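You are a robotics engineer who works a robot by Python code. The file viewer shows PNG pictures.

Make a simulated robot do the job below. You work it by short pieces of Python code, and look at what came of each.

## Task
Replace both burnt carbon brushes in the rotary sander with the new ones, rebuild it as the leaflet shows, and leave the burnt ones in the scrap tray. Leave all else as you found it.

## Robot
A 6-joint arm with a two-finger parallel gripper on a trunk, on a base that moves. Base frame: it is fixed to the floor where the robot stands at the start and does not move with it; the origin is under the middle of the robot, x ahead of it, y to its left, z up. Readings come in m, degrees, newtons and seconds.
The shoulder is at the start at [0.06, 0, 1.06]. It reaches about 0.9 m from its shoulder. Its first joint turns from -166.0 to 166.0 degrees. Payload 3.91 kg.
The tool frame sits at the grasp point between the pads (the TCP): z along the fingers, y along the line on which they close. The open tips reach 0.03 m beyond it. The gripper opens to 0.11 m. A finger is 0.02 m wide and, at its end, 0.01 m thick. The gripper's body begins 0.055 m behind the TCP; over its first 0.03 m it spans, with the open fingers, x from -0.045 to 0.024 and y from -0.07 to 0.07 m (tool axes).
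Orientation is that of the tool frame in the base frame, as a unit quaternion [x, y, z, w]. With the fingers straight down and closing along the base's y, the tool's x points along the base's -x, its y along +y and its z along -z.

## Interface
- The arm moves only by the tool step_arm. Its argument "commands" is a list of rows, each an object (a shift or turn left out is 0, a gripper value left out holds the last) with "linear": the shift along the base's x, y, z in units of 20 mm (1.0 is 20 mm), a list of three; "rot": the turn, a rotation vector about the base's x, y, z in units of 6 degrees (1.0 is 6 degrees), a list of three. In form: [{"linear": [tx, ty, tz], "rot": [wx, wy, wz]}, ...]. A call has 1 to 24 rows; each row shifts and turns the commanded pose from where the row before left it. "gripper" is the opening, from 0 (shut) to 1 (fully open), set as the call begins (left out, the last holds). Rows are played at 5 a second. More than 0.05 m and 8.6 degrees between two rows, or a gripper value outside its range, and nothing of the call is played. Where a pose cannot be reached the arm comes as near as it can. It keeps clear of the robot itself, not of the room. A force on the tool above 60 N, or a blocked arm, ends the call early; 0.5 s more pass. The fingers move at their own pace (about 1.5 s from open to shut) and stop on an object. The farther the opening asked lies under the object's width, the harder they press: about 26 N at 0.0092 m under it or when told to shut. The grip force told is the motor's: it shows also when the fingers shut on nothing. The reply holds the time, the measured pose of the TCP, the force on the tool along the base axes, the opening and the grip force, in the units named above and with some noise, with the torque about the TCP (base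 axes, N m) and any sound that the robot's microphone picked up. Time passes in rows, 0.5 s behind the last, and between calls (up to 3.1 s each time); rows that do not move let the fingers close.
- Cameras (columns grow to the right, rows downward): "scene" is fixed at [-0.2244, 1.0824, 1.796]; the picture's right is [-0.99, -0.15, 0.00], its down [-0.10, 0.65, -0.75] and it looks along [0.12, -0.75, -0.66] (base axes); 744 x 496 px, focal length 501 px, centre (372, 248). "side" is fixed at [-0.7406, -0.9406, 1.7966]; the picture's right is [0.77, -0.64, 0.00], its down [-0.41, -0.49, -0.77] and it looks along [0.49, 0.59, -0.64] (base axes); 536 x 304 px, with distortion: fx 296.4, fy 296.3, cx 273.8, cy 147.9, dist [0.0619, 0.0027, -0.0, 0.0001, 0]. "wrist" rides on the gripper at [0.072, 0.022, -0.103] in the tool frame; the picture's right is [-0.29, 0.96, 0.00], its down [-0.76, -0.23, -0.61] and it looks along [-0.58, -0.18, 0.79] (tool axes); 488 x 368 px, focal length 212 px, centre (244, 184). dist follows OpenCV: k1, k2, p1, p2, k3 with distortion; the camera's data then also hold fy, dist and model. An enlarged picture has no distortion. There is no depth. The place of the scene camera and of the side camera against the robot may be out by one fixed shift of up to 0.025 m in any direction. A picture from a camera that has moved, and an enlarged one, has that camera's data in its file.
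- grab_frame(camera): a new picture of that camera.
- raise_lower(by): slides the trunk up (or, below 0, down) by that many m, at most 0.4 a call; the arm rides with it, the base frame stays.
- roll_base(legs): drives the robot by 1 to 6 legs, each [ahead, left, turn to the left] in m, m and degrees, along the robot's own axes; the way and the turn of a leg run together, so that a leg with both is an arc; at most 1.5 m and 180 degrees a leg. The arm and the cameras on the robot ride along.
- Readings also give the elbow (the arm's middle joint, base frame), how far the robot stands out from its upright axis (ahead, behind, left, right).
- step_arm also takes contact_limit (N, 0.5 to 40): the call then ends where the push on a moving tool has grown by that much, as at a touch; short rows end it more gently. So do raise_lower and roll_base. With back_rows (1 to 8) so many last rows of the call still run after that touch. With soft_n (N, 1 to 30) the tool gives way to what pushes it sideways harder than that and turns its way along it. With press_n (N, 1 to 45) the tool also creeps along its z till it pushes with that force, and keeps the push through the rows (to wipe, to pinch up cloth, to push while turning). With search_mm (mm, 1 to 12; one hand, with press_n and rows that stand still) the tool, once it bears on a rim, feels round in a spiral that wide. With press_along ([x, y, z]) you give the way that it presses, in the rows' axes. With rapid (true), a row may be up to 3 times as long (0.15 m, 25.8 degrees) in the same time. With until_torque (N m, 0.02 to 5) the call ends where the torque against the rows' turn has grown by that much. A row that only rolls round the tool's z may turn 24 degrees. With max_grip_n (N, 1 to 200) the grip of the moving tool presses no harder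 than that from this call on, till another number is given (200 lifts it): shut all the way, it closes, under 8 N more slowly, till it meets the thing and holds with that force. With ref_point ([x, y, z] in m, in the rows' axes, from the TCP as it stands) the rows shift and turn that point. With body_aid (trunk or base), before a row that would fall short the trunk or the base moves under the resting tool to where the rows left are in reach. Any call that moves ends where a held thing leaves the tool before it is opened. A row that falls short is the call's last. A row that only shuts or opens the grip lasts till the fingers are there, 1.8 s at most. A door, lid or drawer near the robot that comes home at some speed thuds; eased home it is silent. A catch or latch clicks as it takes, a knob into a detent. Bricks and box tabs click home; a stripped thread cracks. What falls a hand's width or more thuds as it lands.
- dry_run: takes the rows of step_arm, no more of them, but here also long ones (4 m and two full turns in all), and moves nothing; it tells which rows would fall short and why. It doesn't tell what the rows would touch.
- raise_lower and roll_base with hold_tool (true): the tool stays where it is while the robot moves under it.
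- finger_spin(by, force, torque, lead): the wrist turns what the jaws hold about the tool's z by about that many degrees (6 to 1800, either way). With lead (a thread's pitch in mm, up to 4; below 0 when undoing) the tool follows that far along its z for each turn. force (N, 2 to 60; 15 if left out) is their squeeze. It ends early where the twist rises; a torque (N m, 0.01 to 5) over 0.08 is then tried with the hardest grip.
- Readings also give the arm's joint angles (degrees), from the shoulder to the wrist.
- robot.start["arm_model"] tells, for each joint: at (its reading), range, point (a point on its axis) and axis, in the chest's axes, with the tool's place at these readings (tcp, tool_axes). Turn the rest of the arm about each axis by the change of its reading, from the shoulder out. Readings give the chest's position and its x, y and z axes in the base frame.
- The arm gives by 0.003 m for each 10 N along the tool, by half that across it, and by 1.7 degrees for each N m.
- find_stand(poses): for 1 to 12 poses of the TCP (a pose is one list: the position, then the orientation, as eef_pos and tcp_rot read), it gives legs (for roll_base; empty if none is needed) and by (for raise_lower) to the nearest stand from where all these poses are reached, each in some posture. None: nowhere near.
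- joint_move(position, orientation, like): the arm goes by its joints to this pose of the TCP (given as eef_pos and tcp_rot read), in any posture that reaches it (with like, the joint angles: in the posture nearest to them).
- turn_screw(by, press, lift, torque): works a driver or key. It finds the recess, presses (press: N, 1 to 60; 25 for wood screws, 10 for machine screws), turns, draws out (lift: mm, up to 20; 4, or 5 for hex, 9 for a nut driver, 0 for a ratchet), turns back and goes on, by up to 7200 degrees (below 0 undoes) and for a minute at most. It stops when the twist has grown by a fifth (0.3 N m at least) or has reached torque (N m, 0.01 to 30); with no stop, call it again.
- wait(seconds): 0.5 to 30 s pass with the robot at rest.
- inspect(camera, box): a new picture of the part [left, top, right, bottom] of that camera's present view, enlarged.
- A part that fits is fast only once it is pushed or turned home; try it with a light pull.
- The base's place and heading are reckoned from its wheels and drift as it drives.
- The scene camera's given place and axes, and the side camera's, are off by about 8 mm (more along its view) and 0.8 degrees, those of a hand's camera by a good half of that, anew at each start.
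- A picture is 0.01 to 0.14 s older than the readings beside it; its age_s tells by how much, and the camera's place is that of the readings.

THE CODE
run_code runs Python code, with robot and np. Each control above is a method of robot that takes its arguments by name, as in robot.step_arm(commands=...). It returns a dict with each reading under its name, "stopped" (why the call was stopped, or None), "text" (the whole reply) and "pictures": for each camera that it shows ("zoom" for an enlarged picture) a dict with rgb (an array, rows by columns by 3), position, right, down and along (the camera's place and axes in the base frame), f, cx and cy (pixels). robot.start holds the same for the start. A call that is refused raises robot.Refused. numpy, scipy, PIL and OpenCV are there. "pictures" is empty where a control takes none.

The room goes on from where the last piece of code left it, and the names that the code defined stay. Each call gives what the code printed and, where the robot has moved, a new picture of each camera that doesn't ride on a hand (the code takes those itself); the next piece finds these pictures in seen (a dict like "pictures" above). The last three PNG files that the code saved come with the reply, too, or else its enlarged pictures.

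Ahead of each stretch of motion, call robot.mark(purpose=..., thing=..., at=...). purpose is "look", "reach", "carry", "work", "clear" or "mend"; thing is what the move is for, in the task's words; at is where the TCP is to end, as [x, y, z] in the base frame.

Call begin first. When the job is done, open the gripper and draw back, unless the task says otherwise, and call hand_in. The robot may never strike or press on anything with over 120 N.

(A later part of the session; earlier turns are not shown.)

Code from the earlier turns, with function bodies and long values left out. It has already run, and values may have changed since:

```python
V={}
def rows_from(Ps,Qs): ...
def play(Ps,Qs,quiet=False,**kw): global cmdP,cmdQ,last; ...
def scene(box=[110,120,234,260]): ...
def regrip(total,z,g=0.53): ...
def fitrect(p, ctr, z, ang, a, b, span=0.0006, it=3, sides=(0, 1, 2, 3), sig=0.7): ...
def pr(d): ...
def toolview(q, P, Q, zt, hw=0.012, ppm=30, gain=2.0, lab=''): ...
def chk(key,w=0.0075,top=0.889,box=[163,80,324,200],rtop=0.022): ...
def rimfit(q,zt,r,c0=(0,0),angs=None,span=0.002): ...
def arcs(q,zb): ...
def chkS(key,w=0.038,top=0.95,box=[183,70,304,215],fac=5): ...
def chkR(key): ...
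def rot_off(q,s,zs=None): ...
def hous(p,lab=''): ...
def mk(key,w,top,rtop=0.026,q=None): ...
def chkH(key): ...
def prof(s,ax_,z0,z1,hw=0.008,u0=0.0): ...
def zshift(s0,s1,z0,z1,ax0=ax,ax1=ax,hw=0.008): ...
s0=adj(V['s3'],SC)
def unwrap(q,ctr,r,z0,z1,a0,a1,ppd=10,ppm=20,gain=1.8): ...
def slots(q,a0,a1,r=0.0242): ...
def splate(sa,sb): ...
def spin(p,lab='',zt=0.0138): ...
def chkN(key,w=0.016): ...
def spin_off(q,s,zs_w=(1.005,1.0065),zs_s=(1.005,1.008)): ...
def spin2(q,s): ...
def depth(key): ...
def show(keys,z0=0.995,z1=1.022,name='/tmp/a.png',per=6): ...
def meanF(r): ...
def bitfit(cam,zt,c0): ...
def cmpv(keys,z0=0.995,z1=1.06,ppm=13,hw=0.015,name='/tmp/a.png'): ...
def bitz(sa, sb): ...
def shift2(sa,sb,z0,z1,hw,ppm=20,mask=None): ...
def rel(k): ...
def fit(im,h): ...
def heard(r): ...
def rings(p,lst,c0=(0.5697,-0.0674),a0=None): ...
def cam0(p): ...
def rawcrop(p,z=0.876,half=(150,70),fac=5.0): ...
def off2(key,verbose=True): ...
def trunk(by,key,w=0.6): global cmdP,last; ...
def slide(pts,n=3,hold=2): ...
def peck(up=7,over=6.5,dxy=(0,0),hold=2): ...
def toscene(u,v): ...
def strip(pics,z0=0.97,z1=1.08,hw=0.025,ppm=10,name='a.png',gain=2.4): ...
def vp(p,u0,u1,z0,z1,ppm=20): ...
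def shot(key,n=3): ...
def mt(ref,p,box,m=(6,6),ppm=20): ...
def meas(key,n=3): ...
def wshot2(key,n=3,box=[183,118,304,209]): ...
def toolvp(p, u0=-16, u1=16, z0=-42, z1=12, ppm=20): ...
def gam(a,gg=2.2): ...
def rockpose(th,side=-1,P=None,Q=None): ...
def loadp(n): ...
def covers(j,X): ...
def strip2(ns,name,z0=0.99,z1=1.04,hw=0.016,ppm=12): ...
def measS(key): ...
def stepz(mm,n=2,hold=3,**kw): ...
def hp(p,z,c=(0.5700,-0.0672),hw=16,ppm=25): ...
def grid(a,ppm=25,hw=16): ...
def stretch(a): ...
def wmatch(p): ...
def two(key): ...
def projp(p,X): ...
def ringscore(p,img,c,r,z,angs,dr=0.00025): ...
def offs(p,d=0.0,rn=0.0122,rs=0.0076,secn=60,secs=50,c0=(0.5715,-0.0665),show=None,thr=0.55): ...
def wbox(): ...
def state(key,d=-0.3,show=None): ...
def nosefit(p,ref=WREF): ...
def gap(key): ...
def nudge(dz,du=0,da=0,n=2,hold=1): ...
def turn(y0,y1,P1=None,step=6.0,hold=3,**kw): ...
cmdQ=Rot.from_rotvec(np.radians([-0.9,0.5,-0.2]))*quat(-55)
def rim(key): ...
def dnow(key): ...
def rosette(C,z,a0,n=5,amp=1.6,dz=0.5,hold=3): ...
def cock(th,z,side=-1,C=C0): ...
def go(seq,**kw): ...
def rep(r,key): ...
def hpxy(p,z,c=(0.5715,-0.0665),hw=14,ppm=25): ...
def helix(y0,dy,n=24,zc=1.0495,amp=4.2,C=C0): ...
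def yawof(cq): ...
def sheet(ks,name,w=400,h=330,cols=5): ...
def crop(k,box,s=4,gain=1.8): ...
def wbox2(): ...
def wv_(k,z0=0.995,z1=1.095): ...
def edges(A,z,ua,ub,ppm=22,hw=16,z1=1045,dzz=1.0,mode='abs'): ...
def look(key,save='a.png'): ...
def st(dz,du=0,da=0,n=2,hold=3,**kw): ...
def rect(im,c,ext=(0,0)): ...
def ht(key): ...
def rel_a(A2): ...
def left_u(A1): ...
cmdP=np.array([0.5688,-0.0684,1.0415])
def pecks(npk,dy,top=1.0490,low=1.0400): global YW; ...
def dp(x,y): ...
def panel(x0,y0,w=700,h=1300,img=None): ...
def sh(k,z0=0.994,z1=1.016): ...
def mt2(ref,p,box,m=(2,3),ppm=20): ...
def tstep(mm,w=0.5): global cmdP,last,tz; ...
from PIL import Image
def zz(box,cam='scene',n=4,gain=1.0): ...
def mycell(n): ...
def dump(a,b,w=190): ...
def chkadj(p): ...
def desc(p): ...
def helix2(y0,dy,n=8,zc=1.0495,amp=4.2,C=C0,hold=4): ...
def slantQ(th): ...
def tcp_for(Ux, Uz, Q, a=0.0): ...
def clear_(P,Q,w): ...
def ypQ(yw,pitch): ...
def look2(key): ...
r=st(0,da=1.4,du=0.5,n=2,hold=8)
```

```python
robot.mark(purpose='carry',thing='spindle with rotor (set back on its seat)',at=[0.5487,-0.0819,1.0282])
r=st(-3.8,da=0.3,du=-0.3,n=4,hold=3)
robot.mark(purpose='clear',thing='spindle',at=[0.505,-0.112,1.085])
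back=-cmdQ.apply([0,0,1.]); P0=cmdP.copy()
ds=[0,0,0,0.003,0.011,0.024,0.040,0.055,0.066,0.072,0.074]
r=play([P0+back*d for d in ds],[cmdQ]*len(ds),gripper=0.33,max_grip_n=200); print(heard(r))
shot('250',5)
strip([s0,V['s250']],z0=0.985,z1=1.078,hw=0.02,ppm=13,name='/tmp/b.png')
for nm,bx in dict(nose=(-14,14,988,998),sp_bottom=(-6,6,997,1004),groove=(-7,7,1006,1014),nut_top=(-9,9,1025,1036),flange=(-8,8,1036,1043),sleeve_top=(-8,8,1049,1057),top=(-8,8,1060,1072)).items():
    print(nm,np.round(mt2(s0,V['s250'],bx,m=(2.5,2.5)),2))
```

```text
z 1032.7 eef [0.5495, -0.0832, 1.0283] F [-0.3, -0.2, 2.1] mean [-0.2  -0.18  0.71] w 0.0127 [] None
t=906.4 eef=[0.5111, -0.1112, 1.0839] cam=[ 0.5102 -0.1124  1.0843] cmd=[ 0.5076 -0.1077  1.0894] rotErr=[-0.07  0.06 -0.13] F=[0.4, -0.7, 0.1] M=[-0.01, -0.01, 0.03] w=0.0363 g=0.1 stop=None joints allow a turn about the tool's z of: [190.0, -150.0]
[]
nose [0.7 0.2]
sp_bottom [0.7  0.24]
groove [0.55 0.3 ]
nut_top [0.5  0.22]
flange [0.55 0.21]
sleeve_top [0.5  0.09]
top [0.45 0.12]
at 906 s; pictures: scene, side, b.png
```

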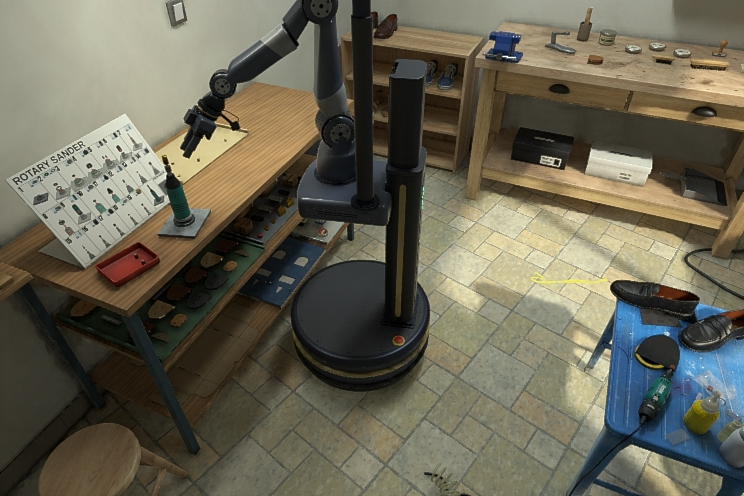

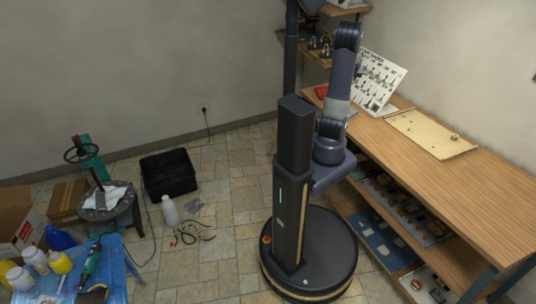

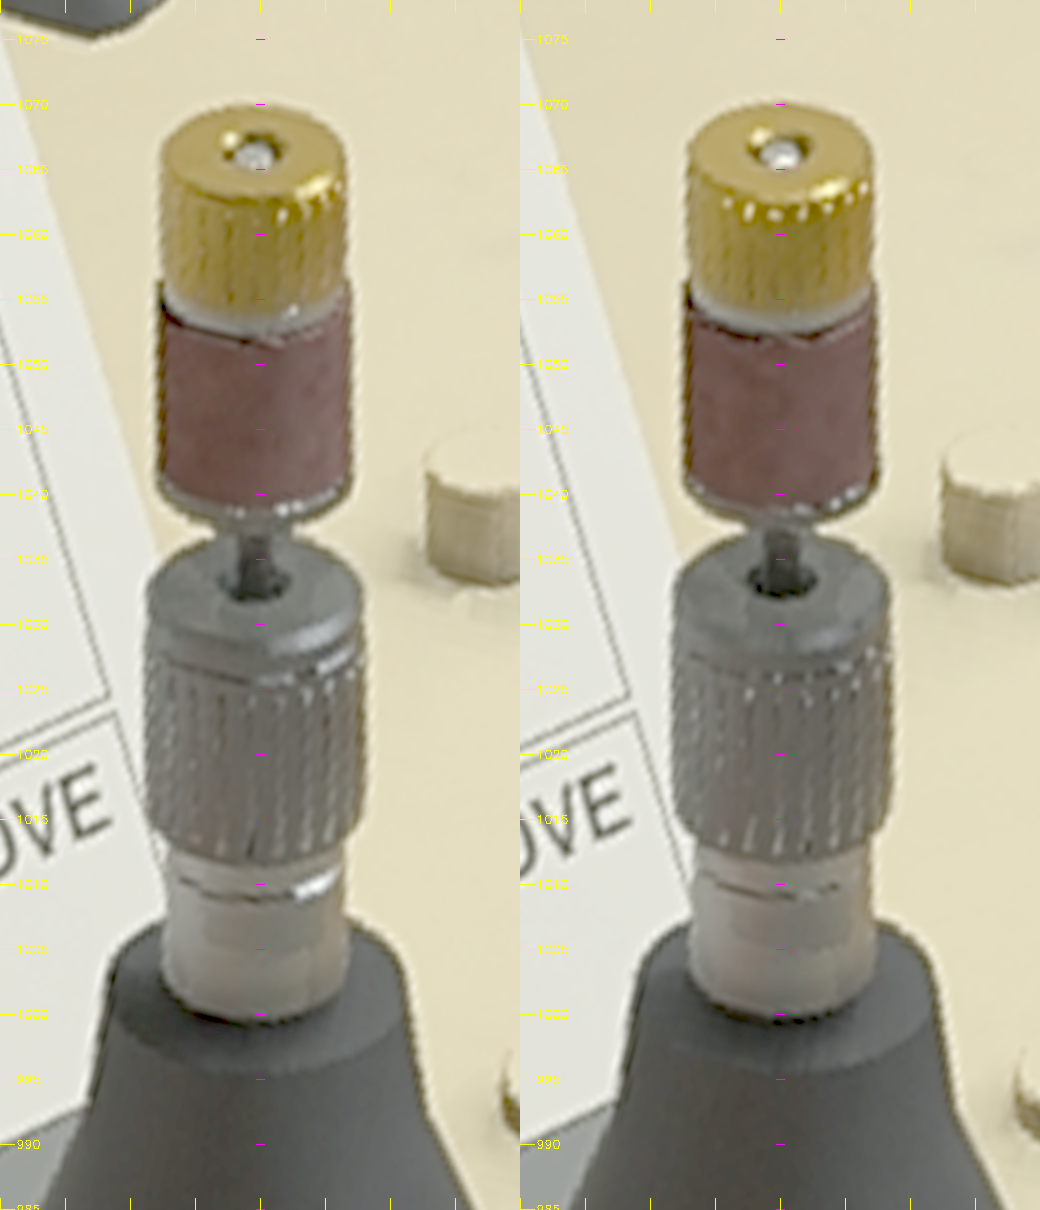

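```python
P1=cmdP+back*0.11+np.array([0,0,0.01])
robot.mark(purpose='clear',thing='rotary sander',at=[float(v) for v in P1])
n=7; t=np.arange(1,n+1)/n; s_=3*t**2-2*t**3
Ps=[cmdP+(P1-cmdP)*x for x in s_]; Qs=[cmdQ]*n
d=robot.dry_run(commands=rows_from(Ps,Qs))['text']; print(d)
if 'every row' in d:
    r=play(Ps,Qs,gripper=1.0)
ps=[scene([60,100,270,300]) for _ in range(2)]
pe=dict(ps[0]); pe['rgb']=np.mean([q['rgb'] for q in ps],0).round().astype(np.uint8)
Image.fromarray(np.clip(255*(pe['rgb']/255.)**0.75,0,255).astype(np.uint8)).save('/tmp/a.png')
a=robot.start['pictures']['scene']['rgb']; b=robot.grab_frame(camera='scene')['pictures']['scene']['rgb']
Image.fromarray(np.hstack([a[60:330,0:360],b[60:330,0:360]])).resize((1440,540),Image.LANCZOS).save('/tmp/b.png')
```

```text
every row is in reach
t=908.3 eef=[0.4512, -0.1517, 1.1808] cam=[ 0.4514 -0.1512  1.1818] cmd=[ 0.4494 -0.1479  1.1836] rotErr=[-0.    0.02 -0.09] F=[-0.2, 0.0, 0.1] M=[-0.01, 0.02, -0.01] w=0.11 g=0.1 stop=None joints allow a turn about the tool's z of: [180.0, -150.0]
at 908 s; pictures: scene, side, a.png, b.png
```

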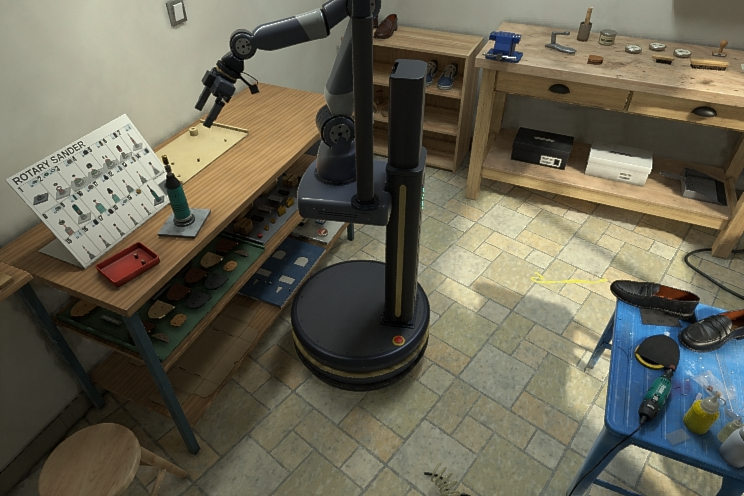

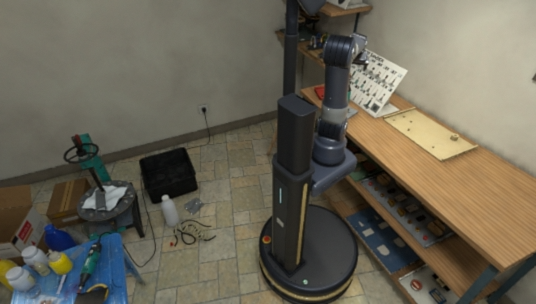

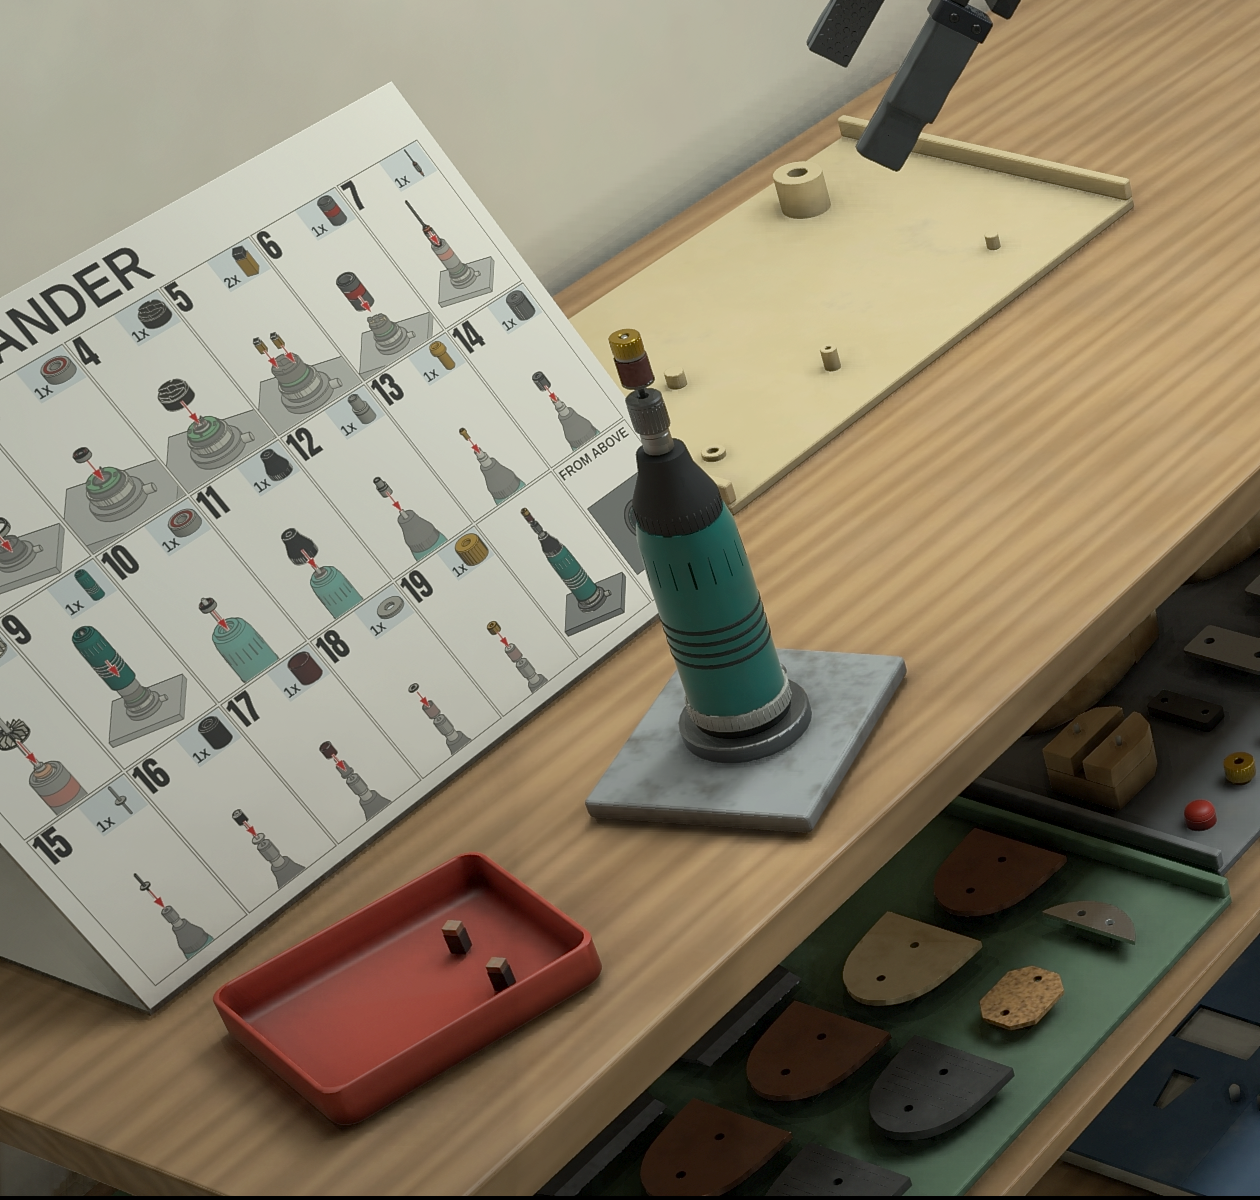

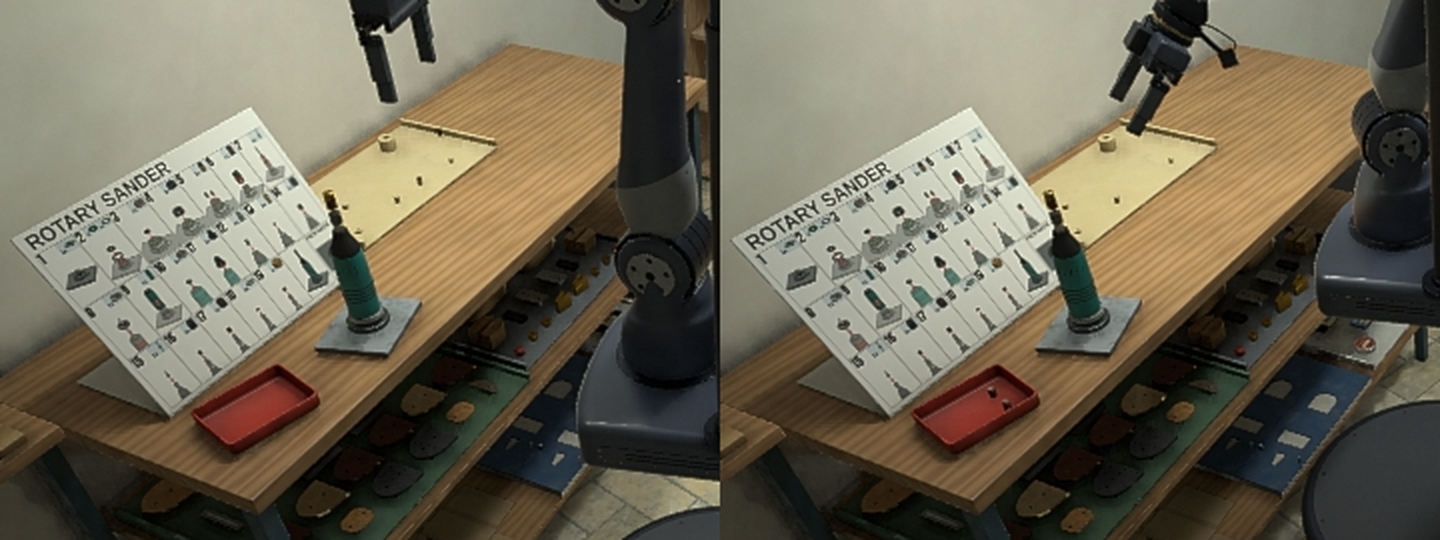

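Request:
hand_in()

```text
Handed in.
```

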